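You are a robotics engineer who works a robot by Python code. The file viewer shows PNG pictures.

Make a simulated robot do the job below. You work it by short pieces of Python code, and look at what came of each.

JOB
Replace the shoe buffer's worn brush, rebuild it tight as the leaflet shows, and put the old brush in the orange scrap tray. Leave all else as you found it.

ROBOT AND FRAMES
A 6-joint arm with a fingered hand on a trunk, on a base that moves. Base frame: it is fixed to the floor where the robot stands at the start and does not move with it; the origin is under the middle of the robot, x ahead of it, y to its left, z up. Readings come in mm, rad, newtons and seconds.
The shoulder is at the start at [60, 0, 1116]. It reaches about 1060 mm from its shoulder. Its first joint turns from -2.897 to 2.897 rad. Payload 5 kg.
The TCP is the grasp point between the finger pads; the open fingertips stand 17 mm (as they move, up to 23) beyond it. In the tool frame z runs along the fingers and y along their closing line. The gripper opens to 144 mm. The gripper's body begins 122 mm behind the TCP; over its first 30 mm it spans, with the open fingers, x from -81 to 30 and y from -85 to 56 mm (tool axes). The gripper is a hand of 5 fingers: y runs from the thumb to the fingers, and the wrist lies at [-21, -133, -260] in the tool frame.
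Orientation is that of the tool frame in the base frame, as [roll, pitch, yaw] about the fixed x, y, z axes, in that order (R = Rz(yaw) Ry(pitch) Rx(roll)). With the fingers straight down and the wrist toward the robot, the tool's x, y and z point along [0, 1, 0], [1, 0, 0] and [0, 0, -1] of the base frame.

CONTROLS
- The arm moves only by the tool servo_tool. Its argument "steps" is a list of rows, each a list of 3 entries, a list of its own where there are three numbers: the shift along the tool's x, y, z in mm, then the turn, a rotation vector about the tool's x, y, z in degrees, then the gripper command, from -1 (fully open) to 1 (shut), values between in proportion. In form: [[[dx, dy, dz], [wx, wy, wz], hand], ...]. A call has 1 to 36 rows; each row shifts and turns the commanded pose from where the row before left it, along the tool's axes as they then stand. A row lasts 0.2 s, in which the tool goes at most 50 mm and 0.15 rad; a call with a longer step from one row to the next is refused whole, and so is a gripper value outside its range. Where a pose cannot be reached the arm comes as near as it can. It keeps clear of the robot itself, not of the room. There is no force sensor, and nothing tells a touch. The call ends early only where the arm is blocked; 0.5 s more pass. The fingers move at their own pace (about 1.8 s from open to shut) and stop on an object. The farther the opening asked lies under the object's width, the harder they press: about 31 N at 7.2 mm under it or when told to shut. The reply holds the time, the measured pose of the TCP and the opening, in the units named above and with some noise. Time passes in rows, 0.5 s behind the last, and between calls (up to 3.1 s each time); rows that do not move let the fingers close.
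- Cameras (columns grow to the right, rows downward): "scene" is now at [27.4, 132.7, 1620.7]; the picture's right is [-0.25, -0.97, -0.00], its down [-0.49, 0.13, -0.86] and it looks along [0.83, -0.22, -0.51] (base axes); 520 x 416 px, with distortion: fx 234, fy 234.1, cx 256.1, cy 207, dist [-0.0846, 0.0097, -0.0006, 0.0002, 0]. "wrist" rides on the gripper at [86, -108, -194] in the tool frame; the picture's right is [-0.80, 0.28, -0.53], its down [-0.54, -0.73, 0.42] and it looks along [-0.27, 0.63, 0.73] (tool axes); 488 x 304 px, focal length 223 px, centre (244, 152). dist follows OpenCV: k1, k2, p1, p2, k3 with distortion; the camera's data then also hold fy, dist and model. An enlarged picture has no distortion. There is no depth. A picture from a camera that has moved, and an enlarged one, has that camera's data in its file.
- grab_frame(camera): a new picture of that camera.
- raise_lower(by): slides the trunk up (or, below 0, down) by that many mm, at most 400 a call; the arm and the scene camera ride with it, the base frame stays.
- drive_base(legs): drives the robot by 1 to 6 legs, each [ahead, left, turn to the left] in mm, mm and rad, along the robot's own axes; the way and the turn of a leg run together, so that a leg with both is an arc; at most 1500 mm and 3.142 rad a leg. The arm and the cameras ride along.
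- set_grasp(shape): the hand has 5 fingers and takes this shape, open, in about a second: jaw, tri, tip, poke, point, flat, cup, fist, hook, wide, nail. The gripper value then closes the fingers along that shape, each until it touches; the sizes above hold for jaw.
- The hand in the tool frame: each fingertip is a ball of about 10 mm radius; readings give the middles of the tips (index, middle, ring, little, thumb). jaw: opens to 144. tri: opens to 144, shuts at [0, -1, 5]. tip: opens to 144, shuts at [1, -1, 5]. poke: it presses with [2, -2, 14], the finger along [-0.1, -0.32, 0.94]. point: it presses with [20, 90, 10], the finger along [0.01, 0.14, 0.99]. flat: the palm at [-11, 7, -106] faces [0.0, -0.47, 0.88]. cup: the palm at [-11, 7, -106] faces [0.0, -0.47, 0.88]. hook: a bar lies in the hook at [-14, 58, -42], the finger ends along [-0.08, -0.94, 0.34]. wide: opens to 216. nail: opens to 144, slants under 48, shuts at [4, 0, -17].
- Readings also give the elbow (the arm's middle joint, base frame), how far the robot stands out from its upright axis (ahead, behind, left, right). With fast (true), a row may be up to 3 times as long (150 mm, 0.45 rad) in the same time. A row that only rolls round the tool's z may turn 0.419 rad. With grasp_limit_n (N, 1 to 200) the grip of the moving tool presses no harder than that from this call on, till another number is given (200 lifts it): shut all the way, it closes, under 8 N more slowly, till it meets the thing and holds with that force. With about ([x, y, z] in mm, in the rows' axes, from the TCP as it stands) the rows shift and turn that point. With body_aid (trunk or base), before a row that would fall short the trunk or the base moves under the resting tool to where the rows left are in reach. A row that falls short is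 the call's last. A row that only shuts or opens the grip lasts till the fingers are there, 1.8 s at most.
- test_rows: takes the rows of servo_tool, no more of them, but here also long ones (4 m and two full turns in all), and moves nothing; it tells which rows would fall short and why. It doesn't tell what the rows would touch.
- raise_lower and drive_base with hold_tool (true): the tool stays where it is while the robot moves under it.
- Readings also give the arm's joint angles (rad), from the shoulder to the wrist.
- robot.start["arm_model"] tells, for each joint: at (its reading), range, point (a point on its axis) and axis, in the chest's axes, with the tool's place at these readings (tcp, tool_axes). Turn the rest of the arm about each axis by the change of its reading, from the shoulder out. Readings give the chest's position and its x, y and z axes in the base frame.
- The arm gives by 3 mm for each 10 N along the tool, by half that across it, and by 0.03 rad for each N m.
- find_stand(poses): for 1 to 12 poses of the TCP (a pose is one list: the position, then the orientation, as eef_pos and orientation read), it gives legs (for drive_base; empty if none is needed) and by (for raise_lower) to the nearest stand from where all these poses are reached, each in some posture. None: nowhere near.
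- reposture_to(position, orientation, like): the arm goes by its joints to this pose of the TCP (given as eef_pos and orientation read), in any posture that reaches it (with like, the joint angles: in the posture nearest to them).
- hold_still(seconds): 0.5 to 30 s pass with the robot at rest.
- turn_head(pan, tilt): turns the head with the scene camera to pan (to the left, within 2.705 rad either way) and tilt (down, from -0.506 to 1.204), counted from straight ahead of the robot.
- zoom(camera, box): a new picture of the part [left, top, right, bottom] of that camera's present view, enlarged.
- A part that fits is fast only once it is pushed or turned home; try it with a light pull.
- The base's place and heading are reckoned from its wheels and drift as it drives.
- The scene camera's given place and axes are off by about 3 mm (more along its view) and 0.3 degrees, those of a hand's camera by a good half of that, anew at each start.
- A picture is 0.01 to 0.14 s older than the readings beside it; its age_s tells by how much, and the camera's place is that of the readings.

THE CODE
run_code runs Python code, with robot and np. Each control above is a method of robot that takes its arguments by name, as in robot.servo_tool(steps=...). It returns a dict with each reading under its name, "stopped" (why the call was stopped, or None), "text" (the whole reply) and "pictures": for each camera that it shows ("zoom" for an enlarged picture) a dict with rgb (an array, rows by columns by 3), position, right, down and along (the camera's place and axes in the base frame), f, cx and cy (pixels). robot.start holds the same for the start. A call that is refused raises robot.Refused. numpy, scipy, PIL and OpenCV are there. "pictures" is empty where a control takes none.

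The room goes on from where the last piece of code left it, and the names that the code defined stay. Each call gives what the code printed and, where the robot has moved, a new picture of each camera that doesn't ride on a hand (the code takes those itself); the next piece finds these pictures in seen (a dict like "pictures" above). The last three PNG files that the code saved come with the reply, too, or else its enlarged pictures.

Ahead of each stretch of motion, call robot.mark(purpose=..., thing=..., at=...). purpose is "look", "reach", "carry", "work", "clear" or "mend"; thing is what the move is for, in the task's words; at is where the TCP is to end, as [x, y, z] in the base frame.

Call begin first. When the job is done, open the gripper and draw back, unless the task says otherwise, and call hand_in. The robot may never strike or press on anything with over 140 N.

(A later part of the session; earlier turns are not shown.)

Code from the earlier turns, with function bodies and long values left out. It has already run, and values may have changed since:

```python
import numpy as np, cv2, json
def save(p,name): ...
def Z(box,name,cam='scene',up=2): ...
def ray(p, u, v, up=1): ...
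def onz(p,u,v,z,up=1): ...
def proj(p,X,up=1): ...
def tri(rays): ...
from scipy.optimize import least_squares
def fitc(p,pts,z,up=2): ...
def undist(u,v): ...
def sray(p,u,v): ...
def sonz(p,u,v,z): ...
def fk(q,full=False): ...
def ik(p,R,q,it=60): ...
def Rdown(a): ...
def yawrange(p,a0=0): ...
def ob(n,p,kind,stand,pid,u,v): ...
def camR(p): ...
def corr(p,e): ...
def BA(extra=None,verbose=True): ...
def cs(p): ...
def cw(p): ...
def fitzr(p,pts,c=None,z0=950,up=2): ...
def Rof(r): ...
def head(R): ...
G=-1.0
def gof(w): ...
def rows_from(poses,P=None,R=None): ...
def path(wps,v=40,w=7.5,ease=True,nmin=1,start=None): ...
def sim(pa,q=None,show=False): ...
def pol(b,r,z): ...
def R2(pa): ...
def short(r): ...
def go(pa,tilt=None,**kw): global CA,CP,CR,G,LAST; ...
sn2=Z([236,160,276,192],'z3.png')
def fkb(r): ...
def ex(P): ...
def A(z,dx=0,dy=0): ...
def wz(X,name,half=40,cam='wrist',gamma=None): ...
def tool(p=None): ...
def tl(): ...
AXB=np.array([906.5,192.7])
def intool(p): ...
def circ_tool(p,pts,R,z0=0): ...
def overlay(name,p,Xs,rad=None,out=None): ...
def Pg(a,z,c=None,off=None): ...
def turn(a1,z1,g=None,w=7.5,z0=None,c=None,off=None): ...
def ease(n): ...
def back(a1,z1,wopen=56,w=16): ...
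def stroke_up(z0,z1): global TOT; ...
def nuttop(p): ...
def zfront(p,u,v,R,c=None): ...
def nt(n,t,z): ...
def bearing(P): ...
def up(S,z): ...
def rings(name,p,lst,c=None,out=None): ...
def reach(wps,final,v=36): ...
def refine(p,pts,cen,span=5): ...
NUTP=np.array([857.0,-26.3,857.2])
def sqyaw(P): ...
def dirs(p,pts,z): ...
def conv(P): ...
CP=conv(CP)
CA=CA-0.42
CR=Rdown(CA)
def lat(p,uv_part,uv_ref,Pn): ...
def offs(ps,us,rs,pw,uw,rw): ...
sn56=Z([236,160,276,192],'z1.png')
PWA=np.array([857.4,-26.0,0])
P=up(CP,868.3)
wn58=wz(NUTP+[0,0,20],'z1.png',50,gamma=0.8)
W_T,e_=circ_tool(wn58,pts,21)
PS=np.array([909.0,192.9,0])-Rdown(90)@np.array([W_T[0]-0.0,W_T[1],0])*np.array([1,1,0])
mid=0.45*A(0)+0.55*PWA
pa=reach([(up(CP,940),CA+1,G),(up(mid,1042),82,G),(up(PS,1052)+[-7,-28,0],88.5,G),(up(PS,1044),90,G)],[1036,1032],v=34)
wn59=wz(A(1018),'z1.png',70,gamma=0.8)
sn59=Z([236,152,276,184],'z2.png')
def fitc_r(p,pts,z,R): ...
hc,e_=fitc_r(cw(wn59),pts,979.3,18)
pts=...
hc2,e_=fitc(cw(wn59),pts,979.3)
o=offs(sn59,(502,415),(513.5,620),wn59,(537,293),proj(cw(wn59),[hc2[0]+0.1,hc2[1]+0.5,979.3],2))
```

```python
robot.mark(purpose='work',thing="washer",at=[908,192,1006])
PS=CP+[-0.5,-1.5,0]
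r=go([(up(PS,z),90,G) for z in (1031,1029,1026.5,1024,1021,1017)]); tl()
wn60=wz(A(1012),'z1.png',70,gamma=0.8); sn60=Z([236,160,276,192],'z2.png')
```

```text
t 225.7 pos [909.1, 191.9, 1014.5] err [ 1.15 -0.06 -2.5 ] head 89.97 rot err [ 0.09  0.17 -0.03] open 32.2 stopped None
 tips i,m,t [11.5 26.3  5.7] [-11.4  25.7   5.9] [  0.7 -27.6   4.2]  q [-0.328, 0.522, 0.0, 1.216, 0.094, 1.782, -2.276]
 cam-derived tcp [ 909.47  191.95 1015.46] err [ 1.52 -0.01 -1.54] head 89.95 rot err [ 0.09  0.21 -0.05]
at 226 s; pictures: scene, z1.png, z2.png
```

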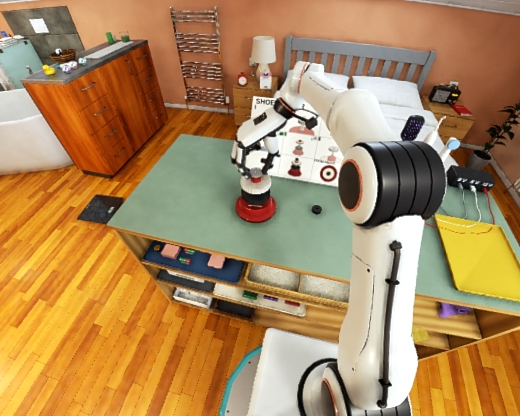

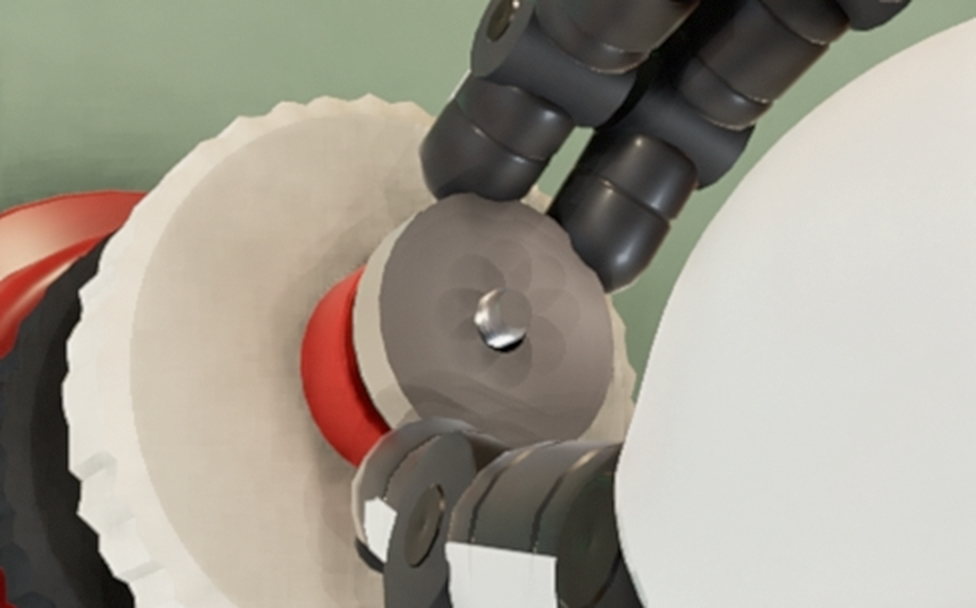

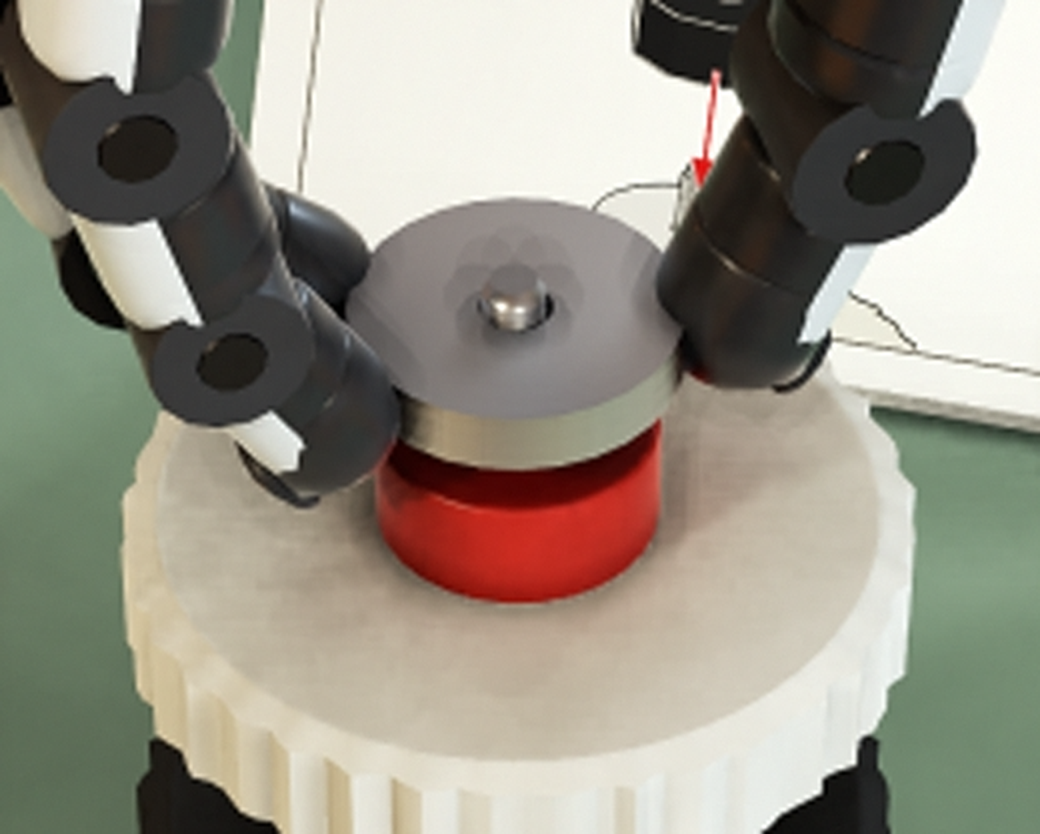

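```python
r=go([(up(PS,z),90,G) for z in (1012,1008.5,1007)]); 
robot.mark(purpose='clear',thing="washer",at=[908,192,1050])
r=go([(up(PS,1007.5),CA,gof(42)),(up(PS,1007.5),CA,gof(62))])
sn61=Z([236,160,276,192],'z1.png')
robot.mark(purpose='reach',thing="shoe buffer's nut",at=[857,-27,858])
PN=np.array([857.0,-27.6,0]); a_nu=71.6; mid=0.45*A(0)+0.55*PN
pa=reach([(up(PS,1030),CA,gof(62)),(up(PS,1053)+[-4,-14,0],88,gof(62)),(up(mid,1042),80,gof(60)),(up(PN,930),a_nu,gof(56)),(up(PN,892),a_nu,gof(54))],[876,866,860.5])
for p_,a_,g_ in pa: print(p_,round(a_),round(np.linalg.norm(p_[:2]-AXB)),round(72*(1-g_)))
r=go(pa); tl()
wn62=wz(NUTP,'z2.png',45,gamma=0.7); sn62=wz(NUTP,'z3.png',20,'scene',gamma=0.7)
```

```text
t 226.6 pos [908.6, 192.5, 1005.9] err [ 0.65  0.54 -1.1 ] head 89.97 rot err [ 0.09  0.06 -0.03] open 32.2 stopped None
 tips i,m,t [11.5 26.3  5.7] [-11.4  25.7   5.9] [  0.7 -27.6   4.2]  q [-0.33, 0.517, 0.0, 1.244, 0.11, 1.754, -2.278]
t 228.6 pos [908.5, 192.5, 1005.7] err [ 0.55  0.54 -1.8 ] head 89.97 rot err [ 0.09  0.06 -0.03] open 61.2 stopped None
 tips i,m,t [12.9 41.3  5.4] [-11.9  41.    5.7] [  0.2 -42.8   4.2]  q [-0.33, 0.517, 0.0, 1.244, 0.11, 1.754, -2.278]
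[ 907.95  191.96 1022.73] 90 2 62
[ 904.91  181.45 1051.54] 88 11 62
[ 897.35  151.26 1051.87] 86 42 62
[ 888.24  111.4  1048.16] 83 83 61
[ 879.96   74.54 1042.62] 80 121 60
[ 872.85   43.14 1029.62] 78 153 59
[ 865.65   11.11 1003.65] 75 186 58
[859.88 -14.69 970.43] 73 213 57
[857.07 -27.28 935.8 ] 72 225 56
[857.   -27.6  907.56] 72 226 55
[857.  -27.6 892. ] 72 226 54
[857.  -27.6 876. ] 72 226 54
[857.  -27.6 866. ] 72 226 54
[857.  -27.6 860.5] 72 226 54
t 231.9 pos [856.5, -27.6, 858.2] err [-0.5  0.  -2.3] head 71.75 rot err [-0.03  0.37  0.15] open 53.9 stopped None
 tips i,m,t [11.6 36.8  6.3] [-12.7  37.    5.7] [  0.3 -38.4   3.9]  q [0.063, 0.539, 0.0, 1.583, 0.272, 1.442, -2.433]
 cam-derived tcp [856.43 -27.88 859.67] err [-0.57 -0.28 -0.83] head 71.71 rot err [-0.02  0.2   0.11]
at 232 s; pictures: scene, z1.png, z2.png, z3.png
```

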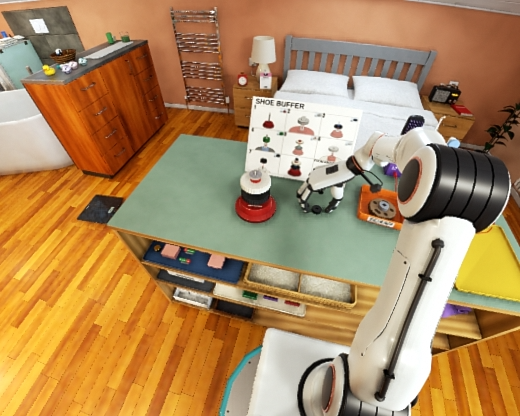

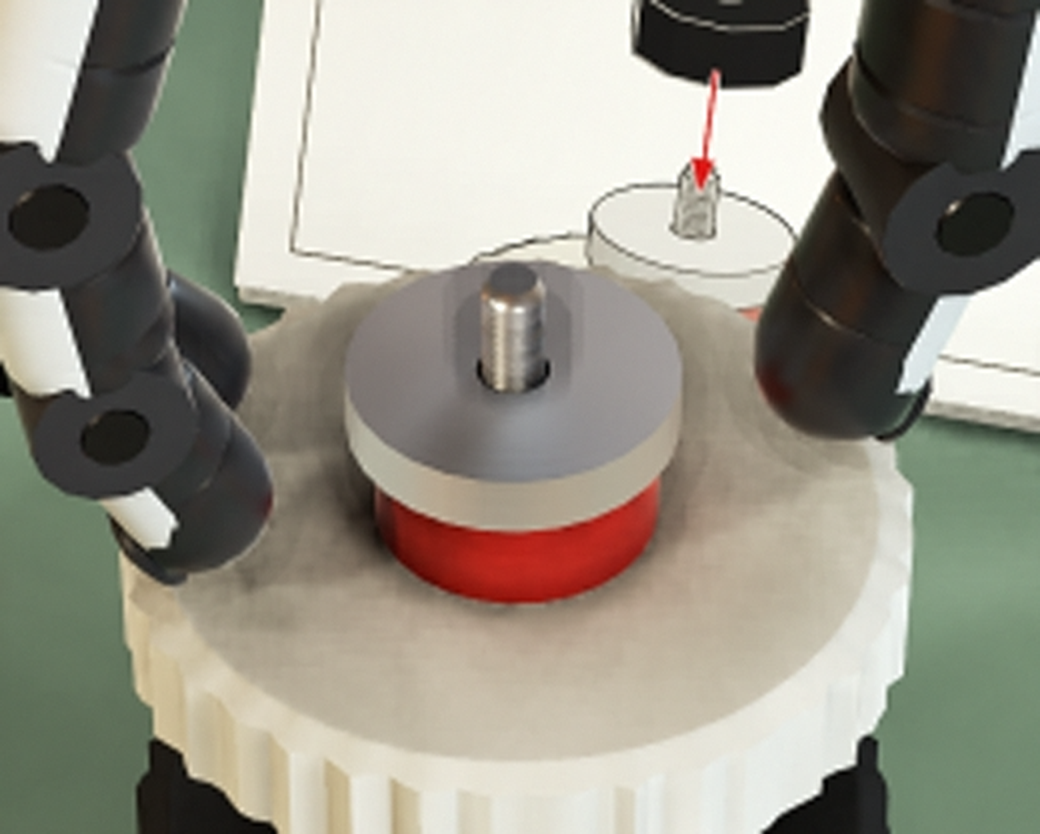

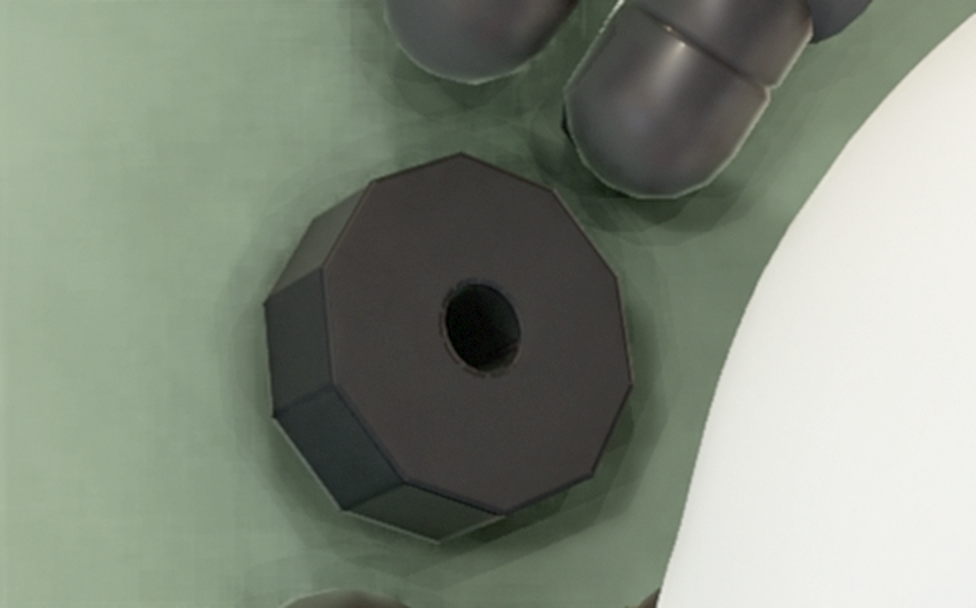

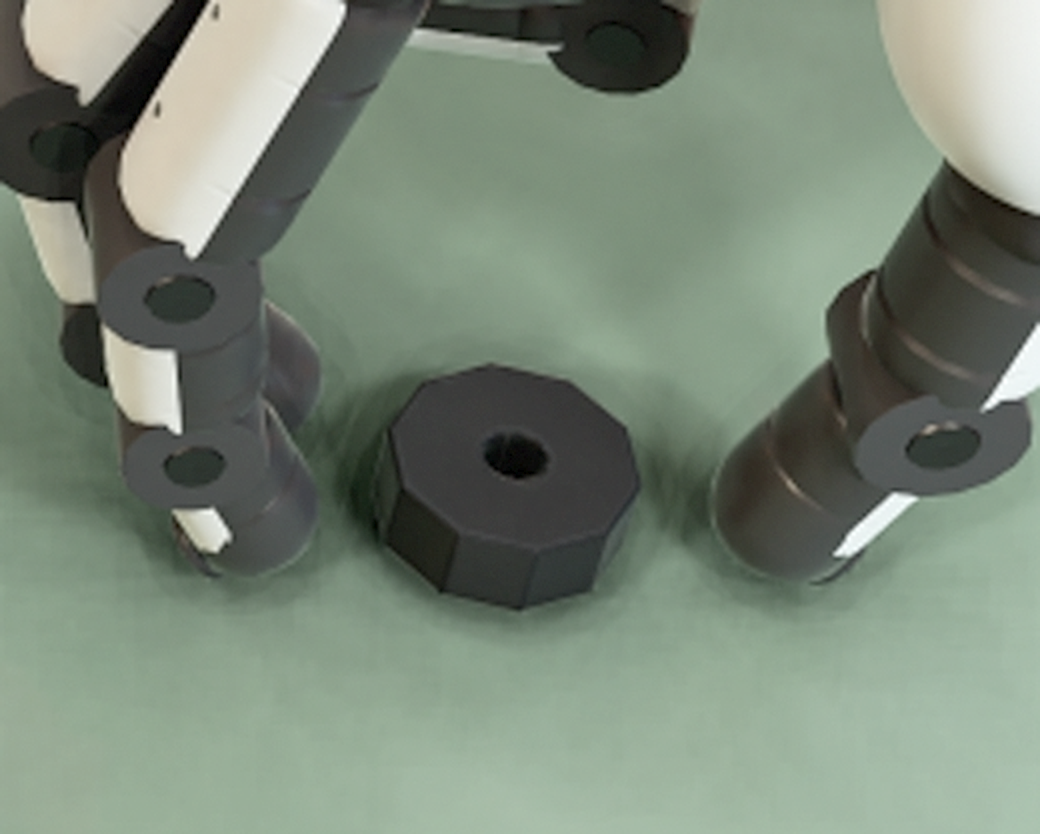

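```python
x,e_=circ_tool(wn62,[(462,152),(551,190),(617,276),(633,386),(593,477),(504,515),(404,482),(333,384),(323,268),(372,182)],17.9); print(x,e_)
P=CP+CR@np.array([x[0]+0.6,x[1]-0.5,0]); P[2]=859.3
r=go([(P,CA,gof(44)),(P,CA,gof(18))],grasp_limit_n=18); tl()
robot.mark(purpose='carry',thing="shoe buffer's nut",at=[908,192,1026])
r=go([(up(P,z),CA,G) for z in (865,876)])
wn63=wz(NUTP+[0,0,17],'z1.png',45,gamma=0.6); sn63=wz(NUTP,'z2.png',20,'scene',gamma=0.7)
```

```text
[-0.22 -0.3   2.81] 0.13382926576637644
t 233.5 pos [856.0, -29.2, 857.6] err [-0.39 -0.96 -1.7 ] head 71.75 rot err [-0.07  0.26  0.15] open 26.4 stopped None
 tips i,m,t [12.1 22.2  6.2] [-13.7  22.6   6.5] [  0.  -24.9   4.2]  q [0.066, 0.541, 0.0, 1.583, 0.272, 1.442, -2.436]
 cam-derived tcp [855.85 -29.22 859.38] err [-0.54 -0.98  0.08] head 71.69 rot err [-0.05  0.17  0.09]
t 234.4 pos [857.2, -28.7, 874.1] err [ 0.81 -0.46 -1.9 ] head 71.75 rot err [-0.2   0.06  0.15] open 26.3 stopped None
 tips i,m,t [13.3 22.4  5.2] [-13.7  22.6   6.5] [  0.  -24.9   4.2]  q [0.065, 0.52, 0.0, 1.573, 0.255, 1.471, -2.426]
at 234 s; pictures: scene, z1.png, z2.png
```

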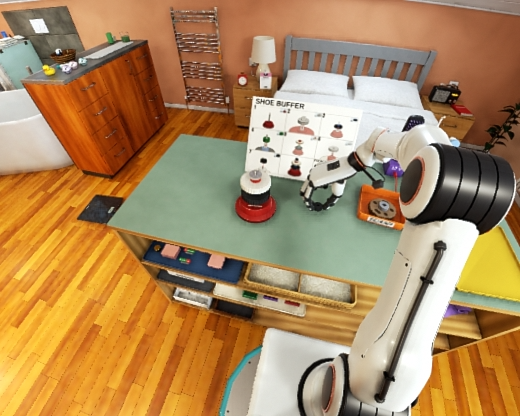

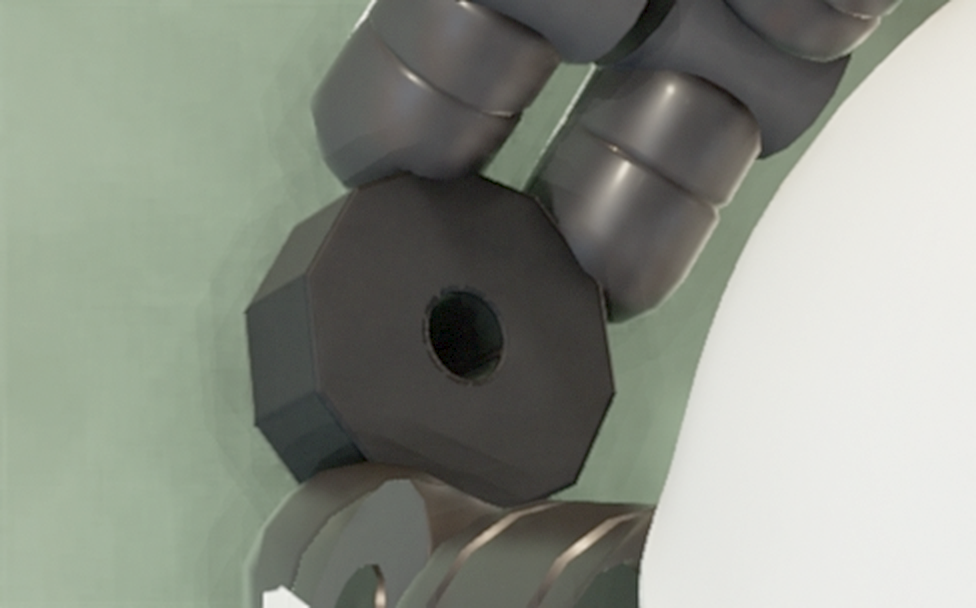

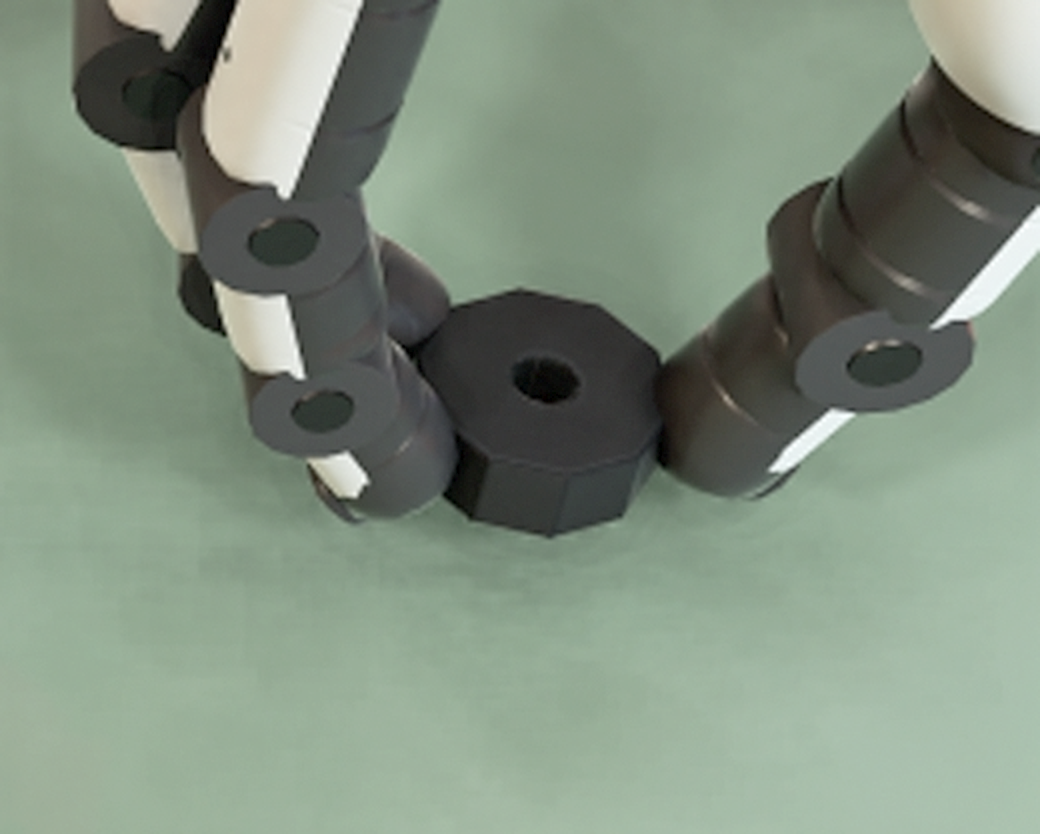

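```python
x,e_=circ_tool(wn63,[(533,195),(601,285),(615,393),(576,484),(318,391),(306,274),(353,189)],17.9); print(x,e_)
N_T=np.array([0.1,-0.4,0])
PS=np.array([908.5,191.9,0]); mid=0.45*A(0)+0.55*PN
pa=reach([(up(CP,940),CA+2,G),(up(mid,1046),90,G),(up(PS,1058)+[-7,-28,0],104,G),(up(PS,1050),107,G)],[1044,1042],v=34)
t=robot.test_rows(steps=R2(pa))['text']; print(t)
if t.startswith('every'):
    r=go(pa); tl()
    wn64=wz(A(1025),'z1.png',70,gamma=0.7); sn64=Z([236,152,276,184],'z2.png')
```

```text
[-0.38  0.21  2.43] 0.10377535098928803
every row is in reach
fingertips at the last pose, as now bent (base frame): [[890.0, 208.0, 1035.0], [915.0, 217.0, 1034.0], [945.0, 195.0, 1133.0], [961.0, 199.0, 1140.0], [916.0, 167.0, 1036.0]]
t 238.2 pos [908.3, 191.6, 1039.6] err [-0.2 -0.3 -2.4] head 106.94 rot err [ 0.   -0.12 -0.06] open 26.5 stopped None
 tips i,m,t [13.3 22.4  5.2] [-13.7  22.6   6.5] [  0.  -24.9   4.2]  q [-0.351, 0.648, 0.0, 0.958, -0.14, 2.162, -2.621]
 cam-derived tcp [ 909.57  192.83 1040.68] err [ 1.07  0.93 -1.32] head 106.94 rot err [ 0.07 -0.24 -0.06]
at 238 s; pictures: scene, z1.png, z2.png
```

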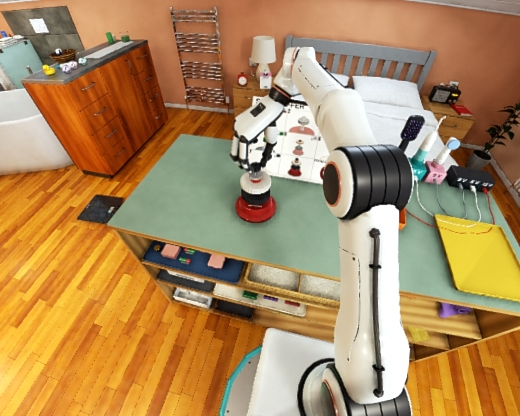

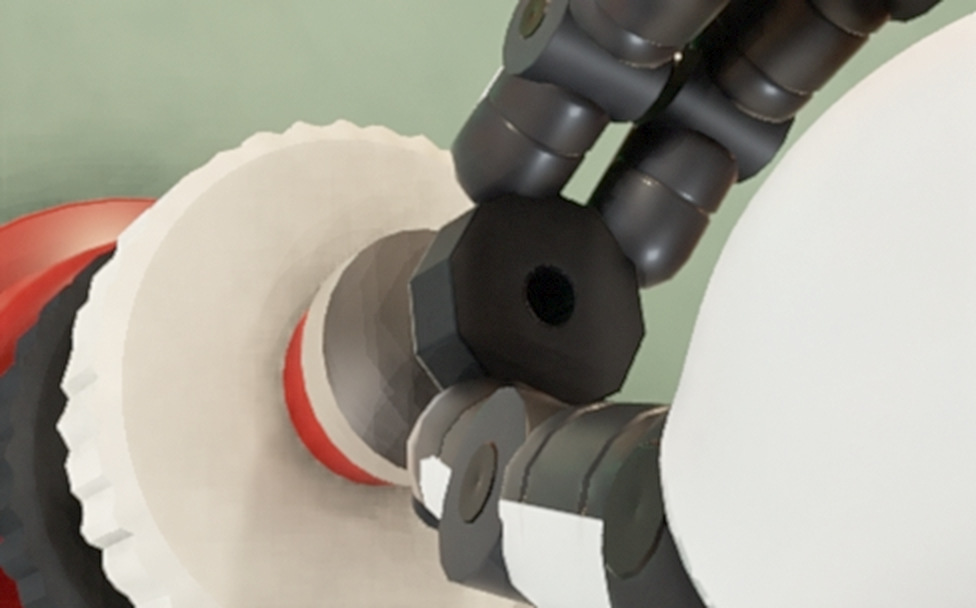

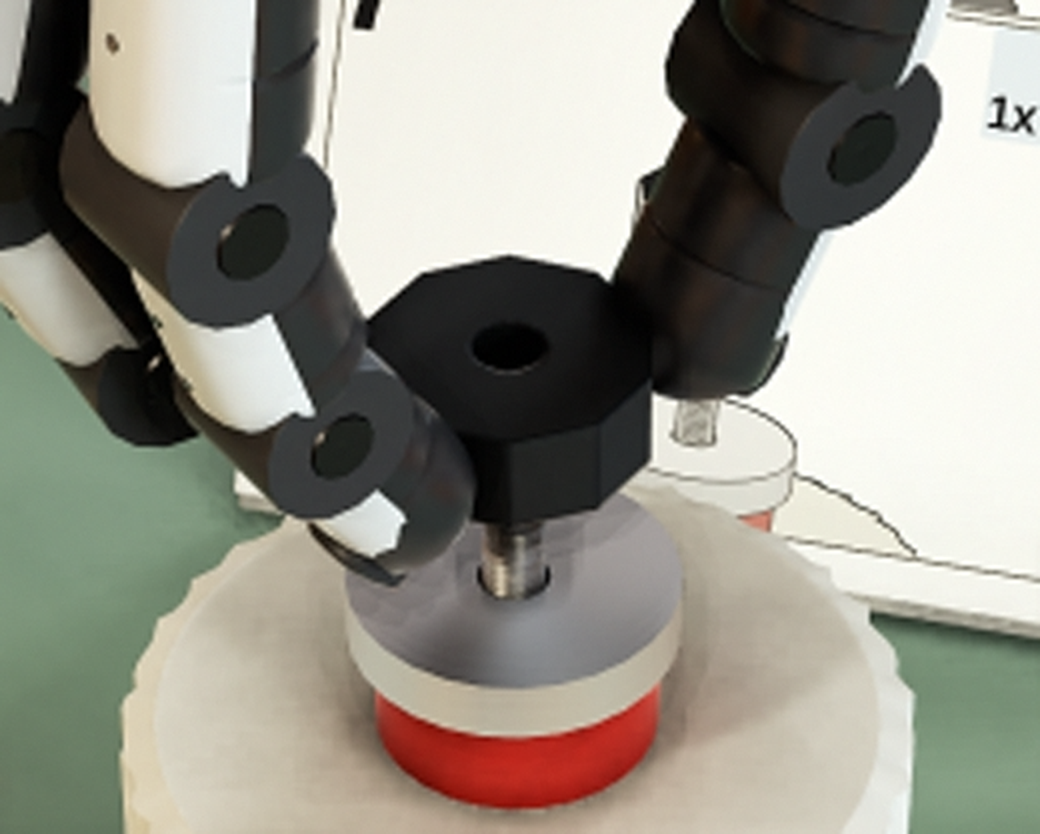

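```python
pts=refine(wn64,[(323,345),(330,295),(352,257),(385,235),(420,229),(333,395),(360,435),(400,466)],np.array([435,352]),3)
hc,e_=fitc_r(cw(wn64),pts,1001.9,21); print(hc,e_)
o=offs(sn64,(509,346),(513.5,570),wn64,(550,295),proj(cw(wn64),[hc[0]+0.2,hc[1],1001.9],2)); print(o)
print(onz(cs(sn64),509,346,1038,2))
if np.abs(o).max()<2:
    PS=CP-[o[0],o[1],0]
    robot.mark(purpose='work',thing="shoe buffer's nut",at=[908,191.5,1026])
    r=go([(up(PS,z),107,G) for z in (1040,1037.5,1035,1032.5,1030,1028)]); tl()
    wn65=wz(A(1025),'z1.png',45,gamma=0.7); sn65=Z([236,160,276,192],'z2.png'); print(nuttop(sn65))
```

```text
[909.23 193.39] 0.09427815788226113
lateral head 0.58 wrist -0.36
[0.59 0.5 ]
[ 906.59  193.62 1038.  ]
t 239.6 pos [907.9, 190.5, 1028.1] err [-0.01 -0.9   0.1 ] head 106.94 rot err [ 0.07 -0.1  -0.06] open 27.2 stopped None
 tips i,m,t [13.3 22.4  5.2] [-11.9  23.8   5.2] [  0.8 -25.2   4. ]  q [-0.349, 0.642, 0.0, 0.997, -0.117, 2.121, -2.618]
 cam-derived tcp [ 906.89  191.05 1028.05] err [-1.02 -0.36  0.05] head 106.93 rot err [ 0.05 -0.16 -0.07]
135.166544962467
at 240 s; pictures: scene, z1.png, z2.png
```

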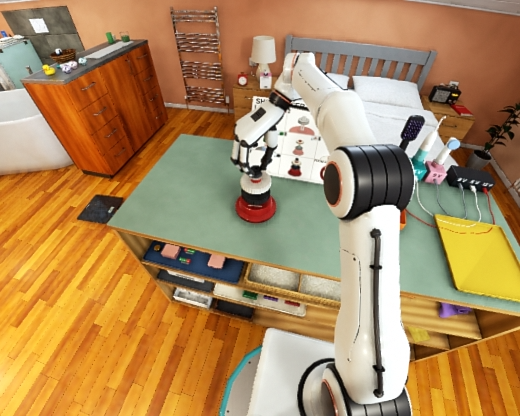

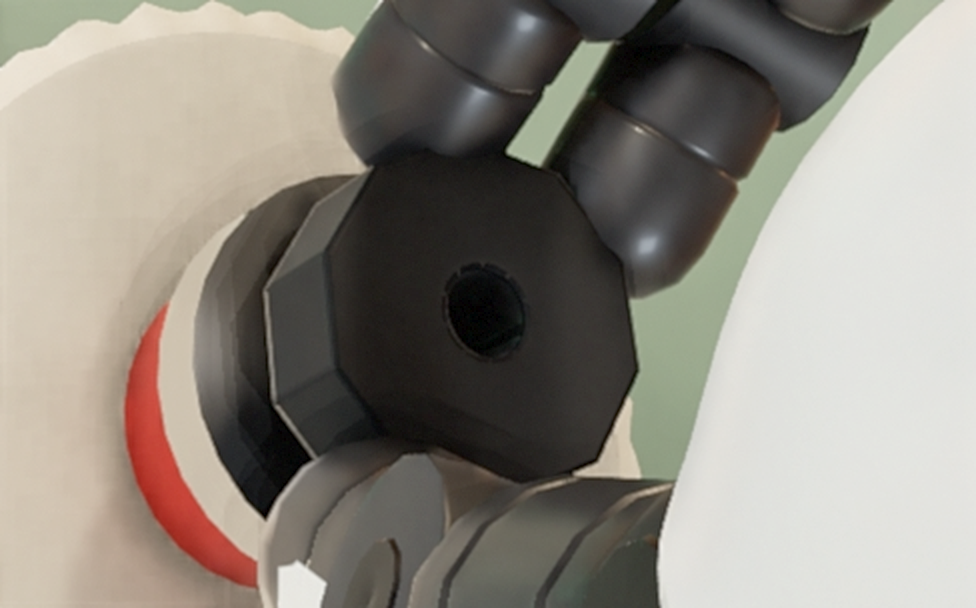

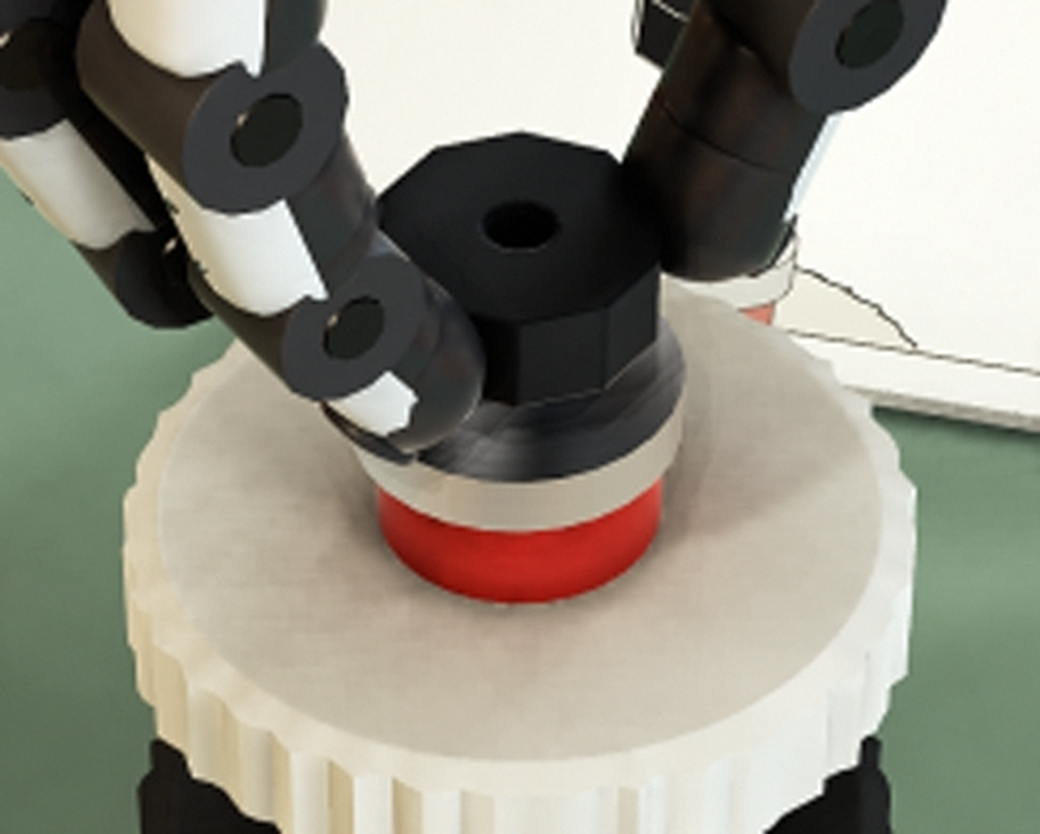

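```python
AXC=np.array([907.7,192.7]); OFF=np.array([0,0.6,0])
r=go([(Pg(107,1027.3),107,G)]+turn(0,1026.6,w=7,z0=1027.3)+[]); tl()
sn66=Z([236,160,276,192],'z1.png'); wn66=wz(A(1025),'z2.png',45,gamma=0.7)
```

```text
t 243.8 pos [906.3, 192.0, 1025.3] err [-0.8 -0.7 -1.3] head 0.18 rot err [-0.06 -0.26  0.18] open 27.1 stopped None
 tips i,m,t [13.5 21.9  5.8] [-11.9  23.8   5.2] [  0.5 -25.3   4.3]  q [-0.55, 0.068, 0.0, 1.798, -0.349, 0.738, 0.058]
 cam-derived tcp [ 907.11  191.84 1026.36] err [ 0.01 -0.86 -0.24] head 0.13 rot err [-0.18 -0.36  0.13]
at 244 s; pictures: scene, z1.png, z2.png
```

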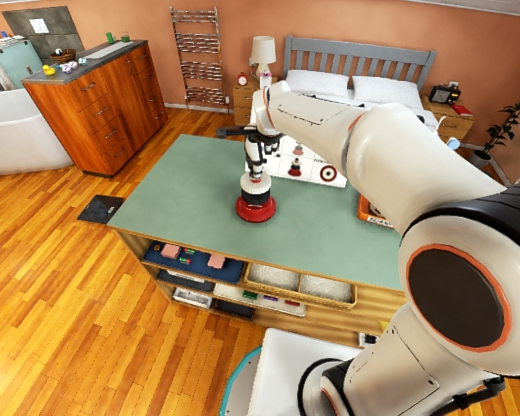

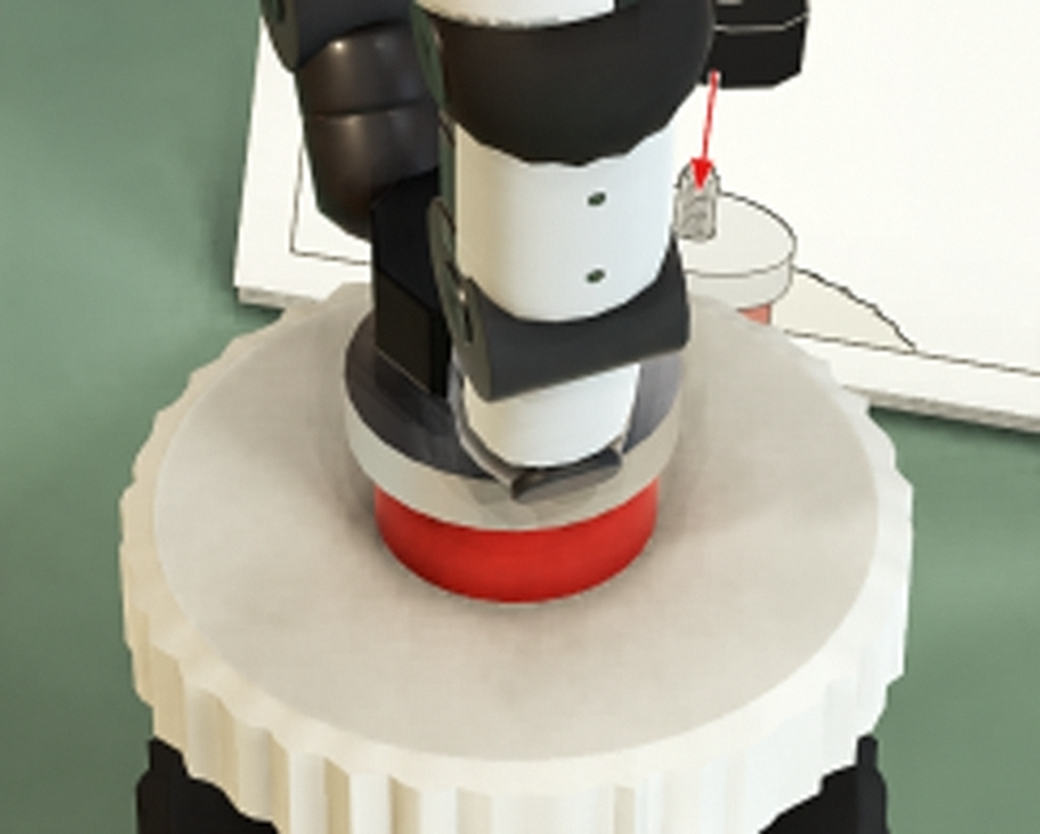

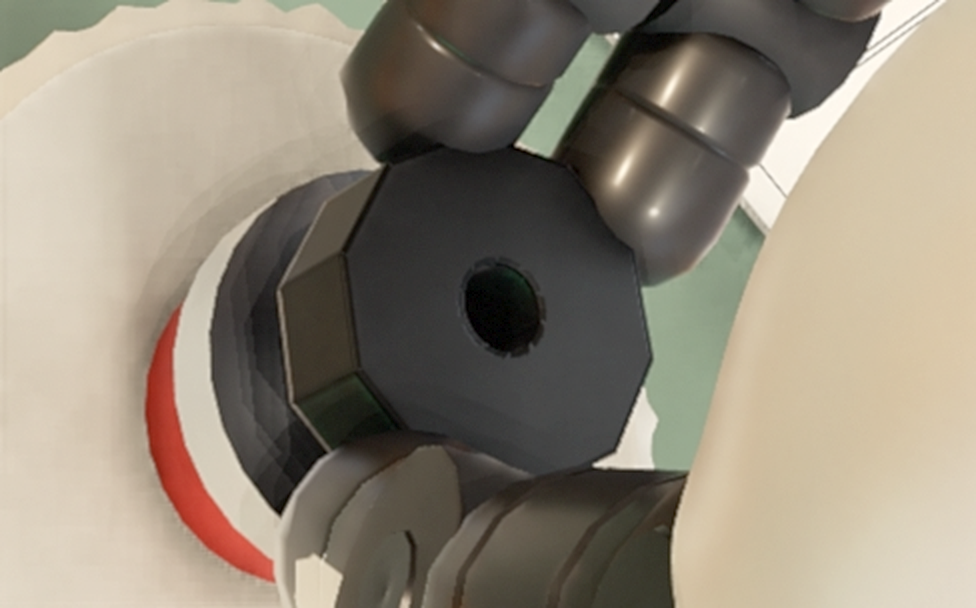

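```python
r=go(turn(-109,1026.0,w=8)); tl()
TOT2=216
r=go(back(107,1024.5))
sn67=Z([236,160,276,192],'z1.png'); print(nuttop(sn67)); wn67=wz(A(1023),'z2.png',45,gamma=0.7)
```

```text
t 247.4 pos [906.3, 193.0, 1026.1] err [-1.6  -0.27  0.1 ] head -109.31 rot err [-0.29 -0.02 -0.31] open 26.5 stopped None
 tips i,m,t [13.5 21.9  5.8] [-11.9  23.8   5.2] [ -0.4 -24.2   4. ]  q [-0.745, 0.665, 0.0, 0.967, -1.473, 2.463, 1.232]
 cam-derived tcp [ 908.64  192.94 1025.92] err [ 0.74 -0.33 -0.08] head -109.35 rot err [-0.24 -0.1  -0.35]
t 252.8 pos [908.1, 191.4, 1024.4] err [ 0.22 -0.73 -0.1 ] head 107.11 rot err [ 0.07 -0.1   0.11] open 56.5 stopped None
 tips i,m,t [12.6 37.7  5.5] [-11.5  38.4   5.8] [ -0.1 -38.9   3.8]  q [-0.351, 0.646, 0.0, 1.0, -0.113, 2.117, -2.62]
146.0422541430253
at 253 s; pictures: scene, z1.png, z2.png
```

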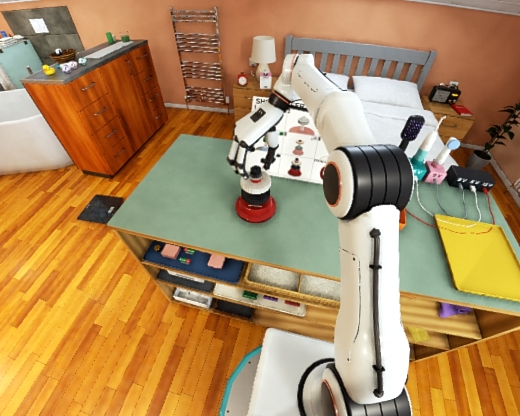

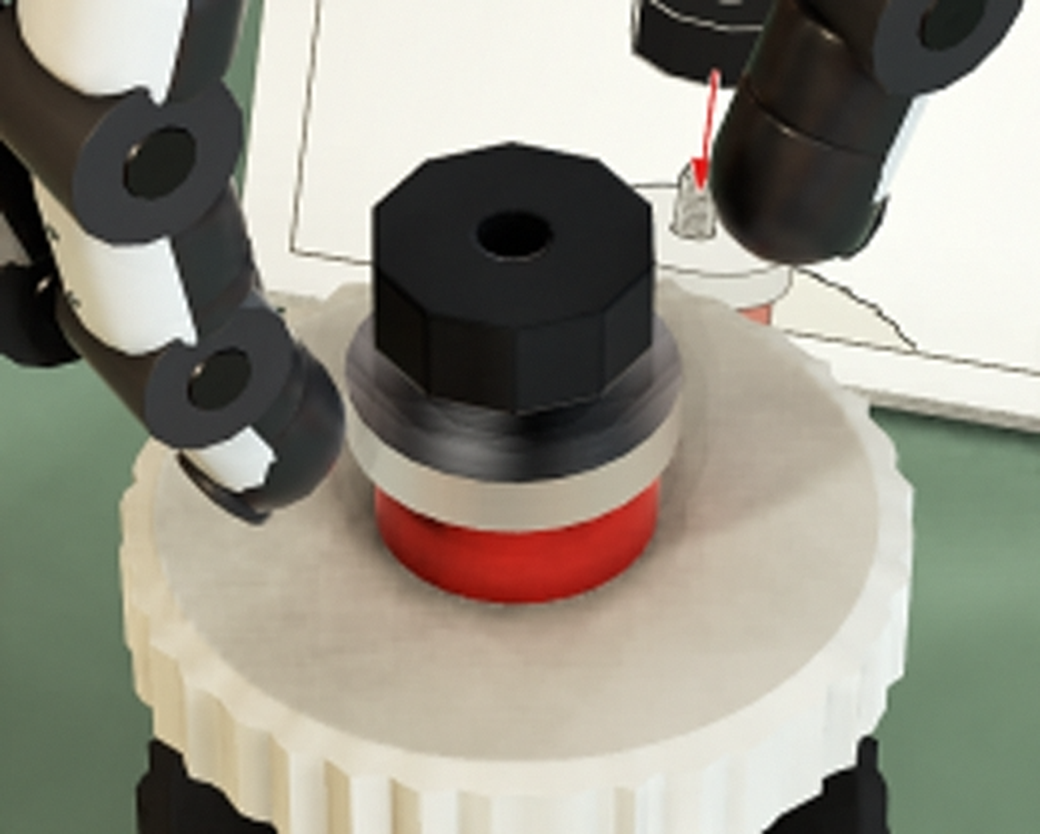

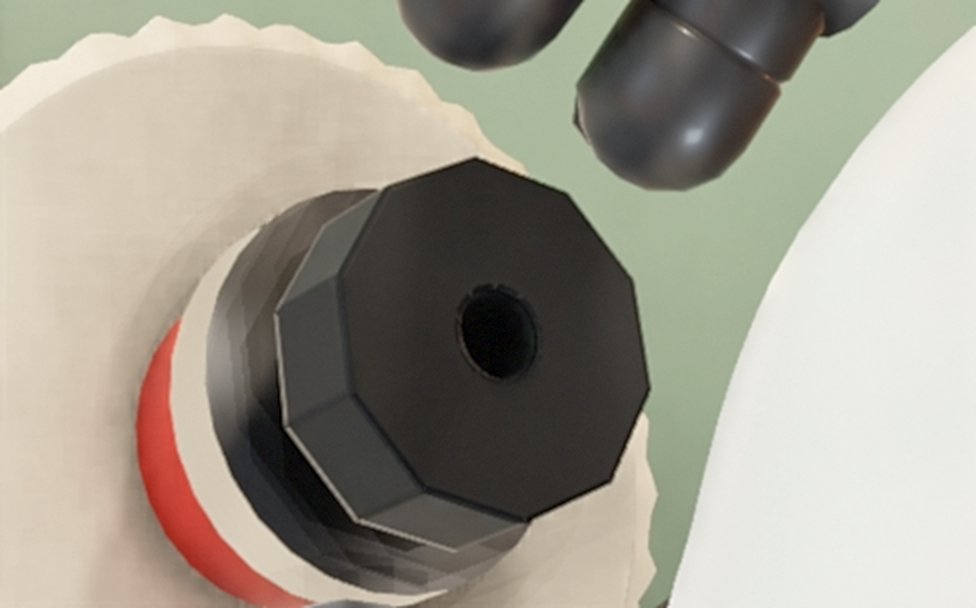

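```python
prev=nuttop(sn67); zg=1024.5
for i in range(5):
    robot.mark(purpose='work',thing="shoe buffer's nut",at=[908,192.5,zg-0.9])
    r=go([(CP,CA,gof(18))]+turn(-109,zg-0.9,g=gof(18),w=8))
    if r['stopped']: break
    zg-=0.75; TOT2+=216
    r=go(back(107,zg))
    sn=Z([236,160,276,192],'z%d.png'%(i%2+1)); t=nuttop(sn); print('TOT2',TOT2,'top px',t,'sank',t-prev); d=t-prev; prev=t
    if r['stopped'] or d<3.5 or d>6.5: break
wn68=wz(A(1020),'z3.png',45,gamma=0.7)
print('tight level was',nuttop(sn2))
```

```text
t 260.0 pos [907.4, 192.0, 1024.0] err [-0.5  -1.27  0.4 ] head -108.74 rot err [-0.41  0.14  0.26] open 26.3 stopped None
 tips i,m,t [12.9 22.   6. ] [-12.1  21.5   5.9] [  1.6 -23.8   3.3]  q [-0.747, 0.66, 0.0, 0.981, -1.463, 2.443, 1.241]
t 265.4 pos [908.4, 192.9, 1024.9] err [0.52 0.77 1.15] head 107.11 rot err [ 0.34 -0.2   0.11] open 56.9 stopped None
 tips i,m,t [11.3 37.   5.6] [-12.6  37.5   6.3] [  0.6 -39.4   4.6]  q [-0.351, 0.644, 0.0, 1.002, -0.11, 2.115, -2.623]
TOT2 432 top px 150.78206531192 sank 4.739811168894704
t 272.7 pos [906.1, 192.9, 1023.7] err [-1.8  -0.37  0.85] head -108.85 rot err [-0.28  0.16  0.15] open 25.5 stopped None
 tips i,m,t [13.2 22.6  5.7] [-13.5  21.2   4.6] [  0.8 -24.6   3. ]  q [-0.745, 0.661, 0.0, 0.977, -1.464, 2.449, 1.234]
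t 278.2 pos [909.5, 192.2, 1022.9] err [ 1.62  0.07 -0.1 ] head 107.22 rot err [-0.09 -0.21  0.22] open 56.6 stopped None
 tips i,m,t [11.8 37.9  5. ] [-12.4  38.5   4.7] [ -0.7 -38.9   3.8]  q [-0.353, 0.644, 0.0, 0.998, -0.119, 2.115, -2.618]
TOT2 648 top px 155.5251528580416 sank 4.743087546121586
t 285.5 pos [908.1, 194.3, 1023.6] err [0.2  1.03 1.5 ] head -108.97 rot err [-0.32  0.05  0.03] open 26.7 stopped None
 tips i,m,t [13.4 23.2  4.8] [-12.3  20.7   5. ] [  1.5 -23.2   4.3]  q [-0.749, 0.66, 0.0, 0.981, -1.461, 2.443, 1.243]
t 290.9 pos [906.6, 193.2, 1025.0] err [-1.28  1.07  2.75] head 107.05 rot err [-0.04 -0.19  0.05] open 56.5 stopped None
 tips i,m,t [11.4 37.4  5.3] [-12.2  38.3   5.7] [  0.2 -38.1   3.7]  q [-0.354, 0.642, 0.0, 1.002, -0.115, 2.114, -2.615]
TOT2 864 top px 160.2756198709818 sank 4.75046701294022
t 298.1 pos [907.8, 193.0, 1023.9] err [-0.1  -0.27  2.55] head -108.97 rot err [-0.3  -0.08  0.03] open 24.9 stopped None
 tips i,m,t [12.9 21.6  5.7] [-12.1  22.1   6. ] [  1.4 -25.4   4.1]  q [-0.749, 0.658, 0.0, 0.981, -1.461, 2.44, 1.246]
t 303.6 pos [908.1, 193.2, 1024.4] err [0.22 1.07 2.9 ] head 107.34 rot err [-0.03 -0.01  0.34] open 57.4 stopped None
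 tips i,m,t [12.1 38.6  4.8] [-11.   37.9   5.5] [  0.4 -38.7   4.3]  q [-0.354, 0.649, 0.0, 0.991, -0.12, 2.124, -2.621]
TOT2 1080 top px 164.93046108953828 sank 4.65484121855647
t 310.8 pos [907.2, 193.9, 1024.4] err [-0.7   0.63  3.8 ] head -108.74 rot err [-0.29 -0.2   0.26] open 30.0 stopped None
 tips i,m,t [11.9 23.6  5.1] [-13.   23.4   4.8] [  1.3 -22.8   3.5]  q [-0.75, 0.656, 0.0, 0.984, -1.457, 2.435, 1.25]
t 316.3 pos [907.0, 192.8, 1024.8] err [-0.88  0.67  4.05] head 107.22 rot err [ 0.12 -0.08  0.22] open 56.4 stopped None
 tips i,m,t [12.1 38.4  4.5] [-11.7  38.2   5.2] [  0.1 -39.    4.3]  q [-0.354, 0.642, 0.0, 1.005, -0.113, 2.115, -2.62]
TOT2 1296 top px 169.84761829216973 sank 4.917157202631444
tight level was 172.9705296105243
at 316 s; pictures: scene, z2.png, z1.png, z3.png
```

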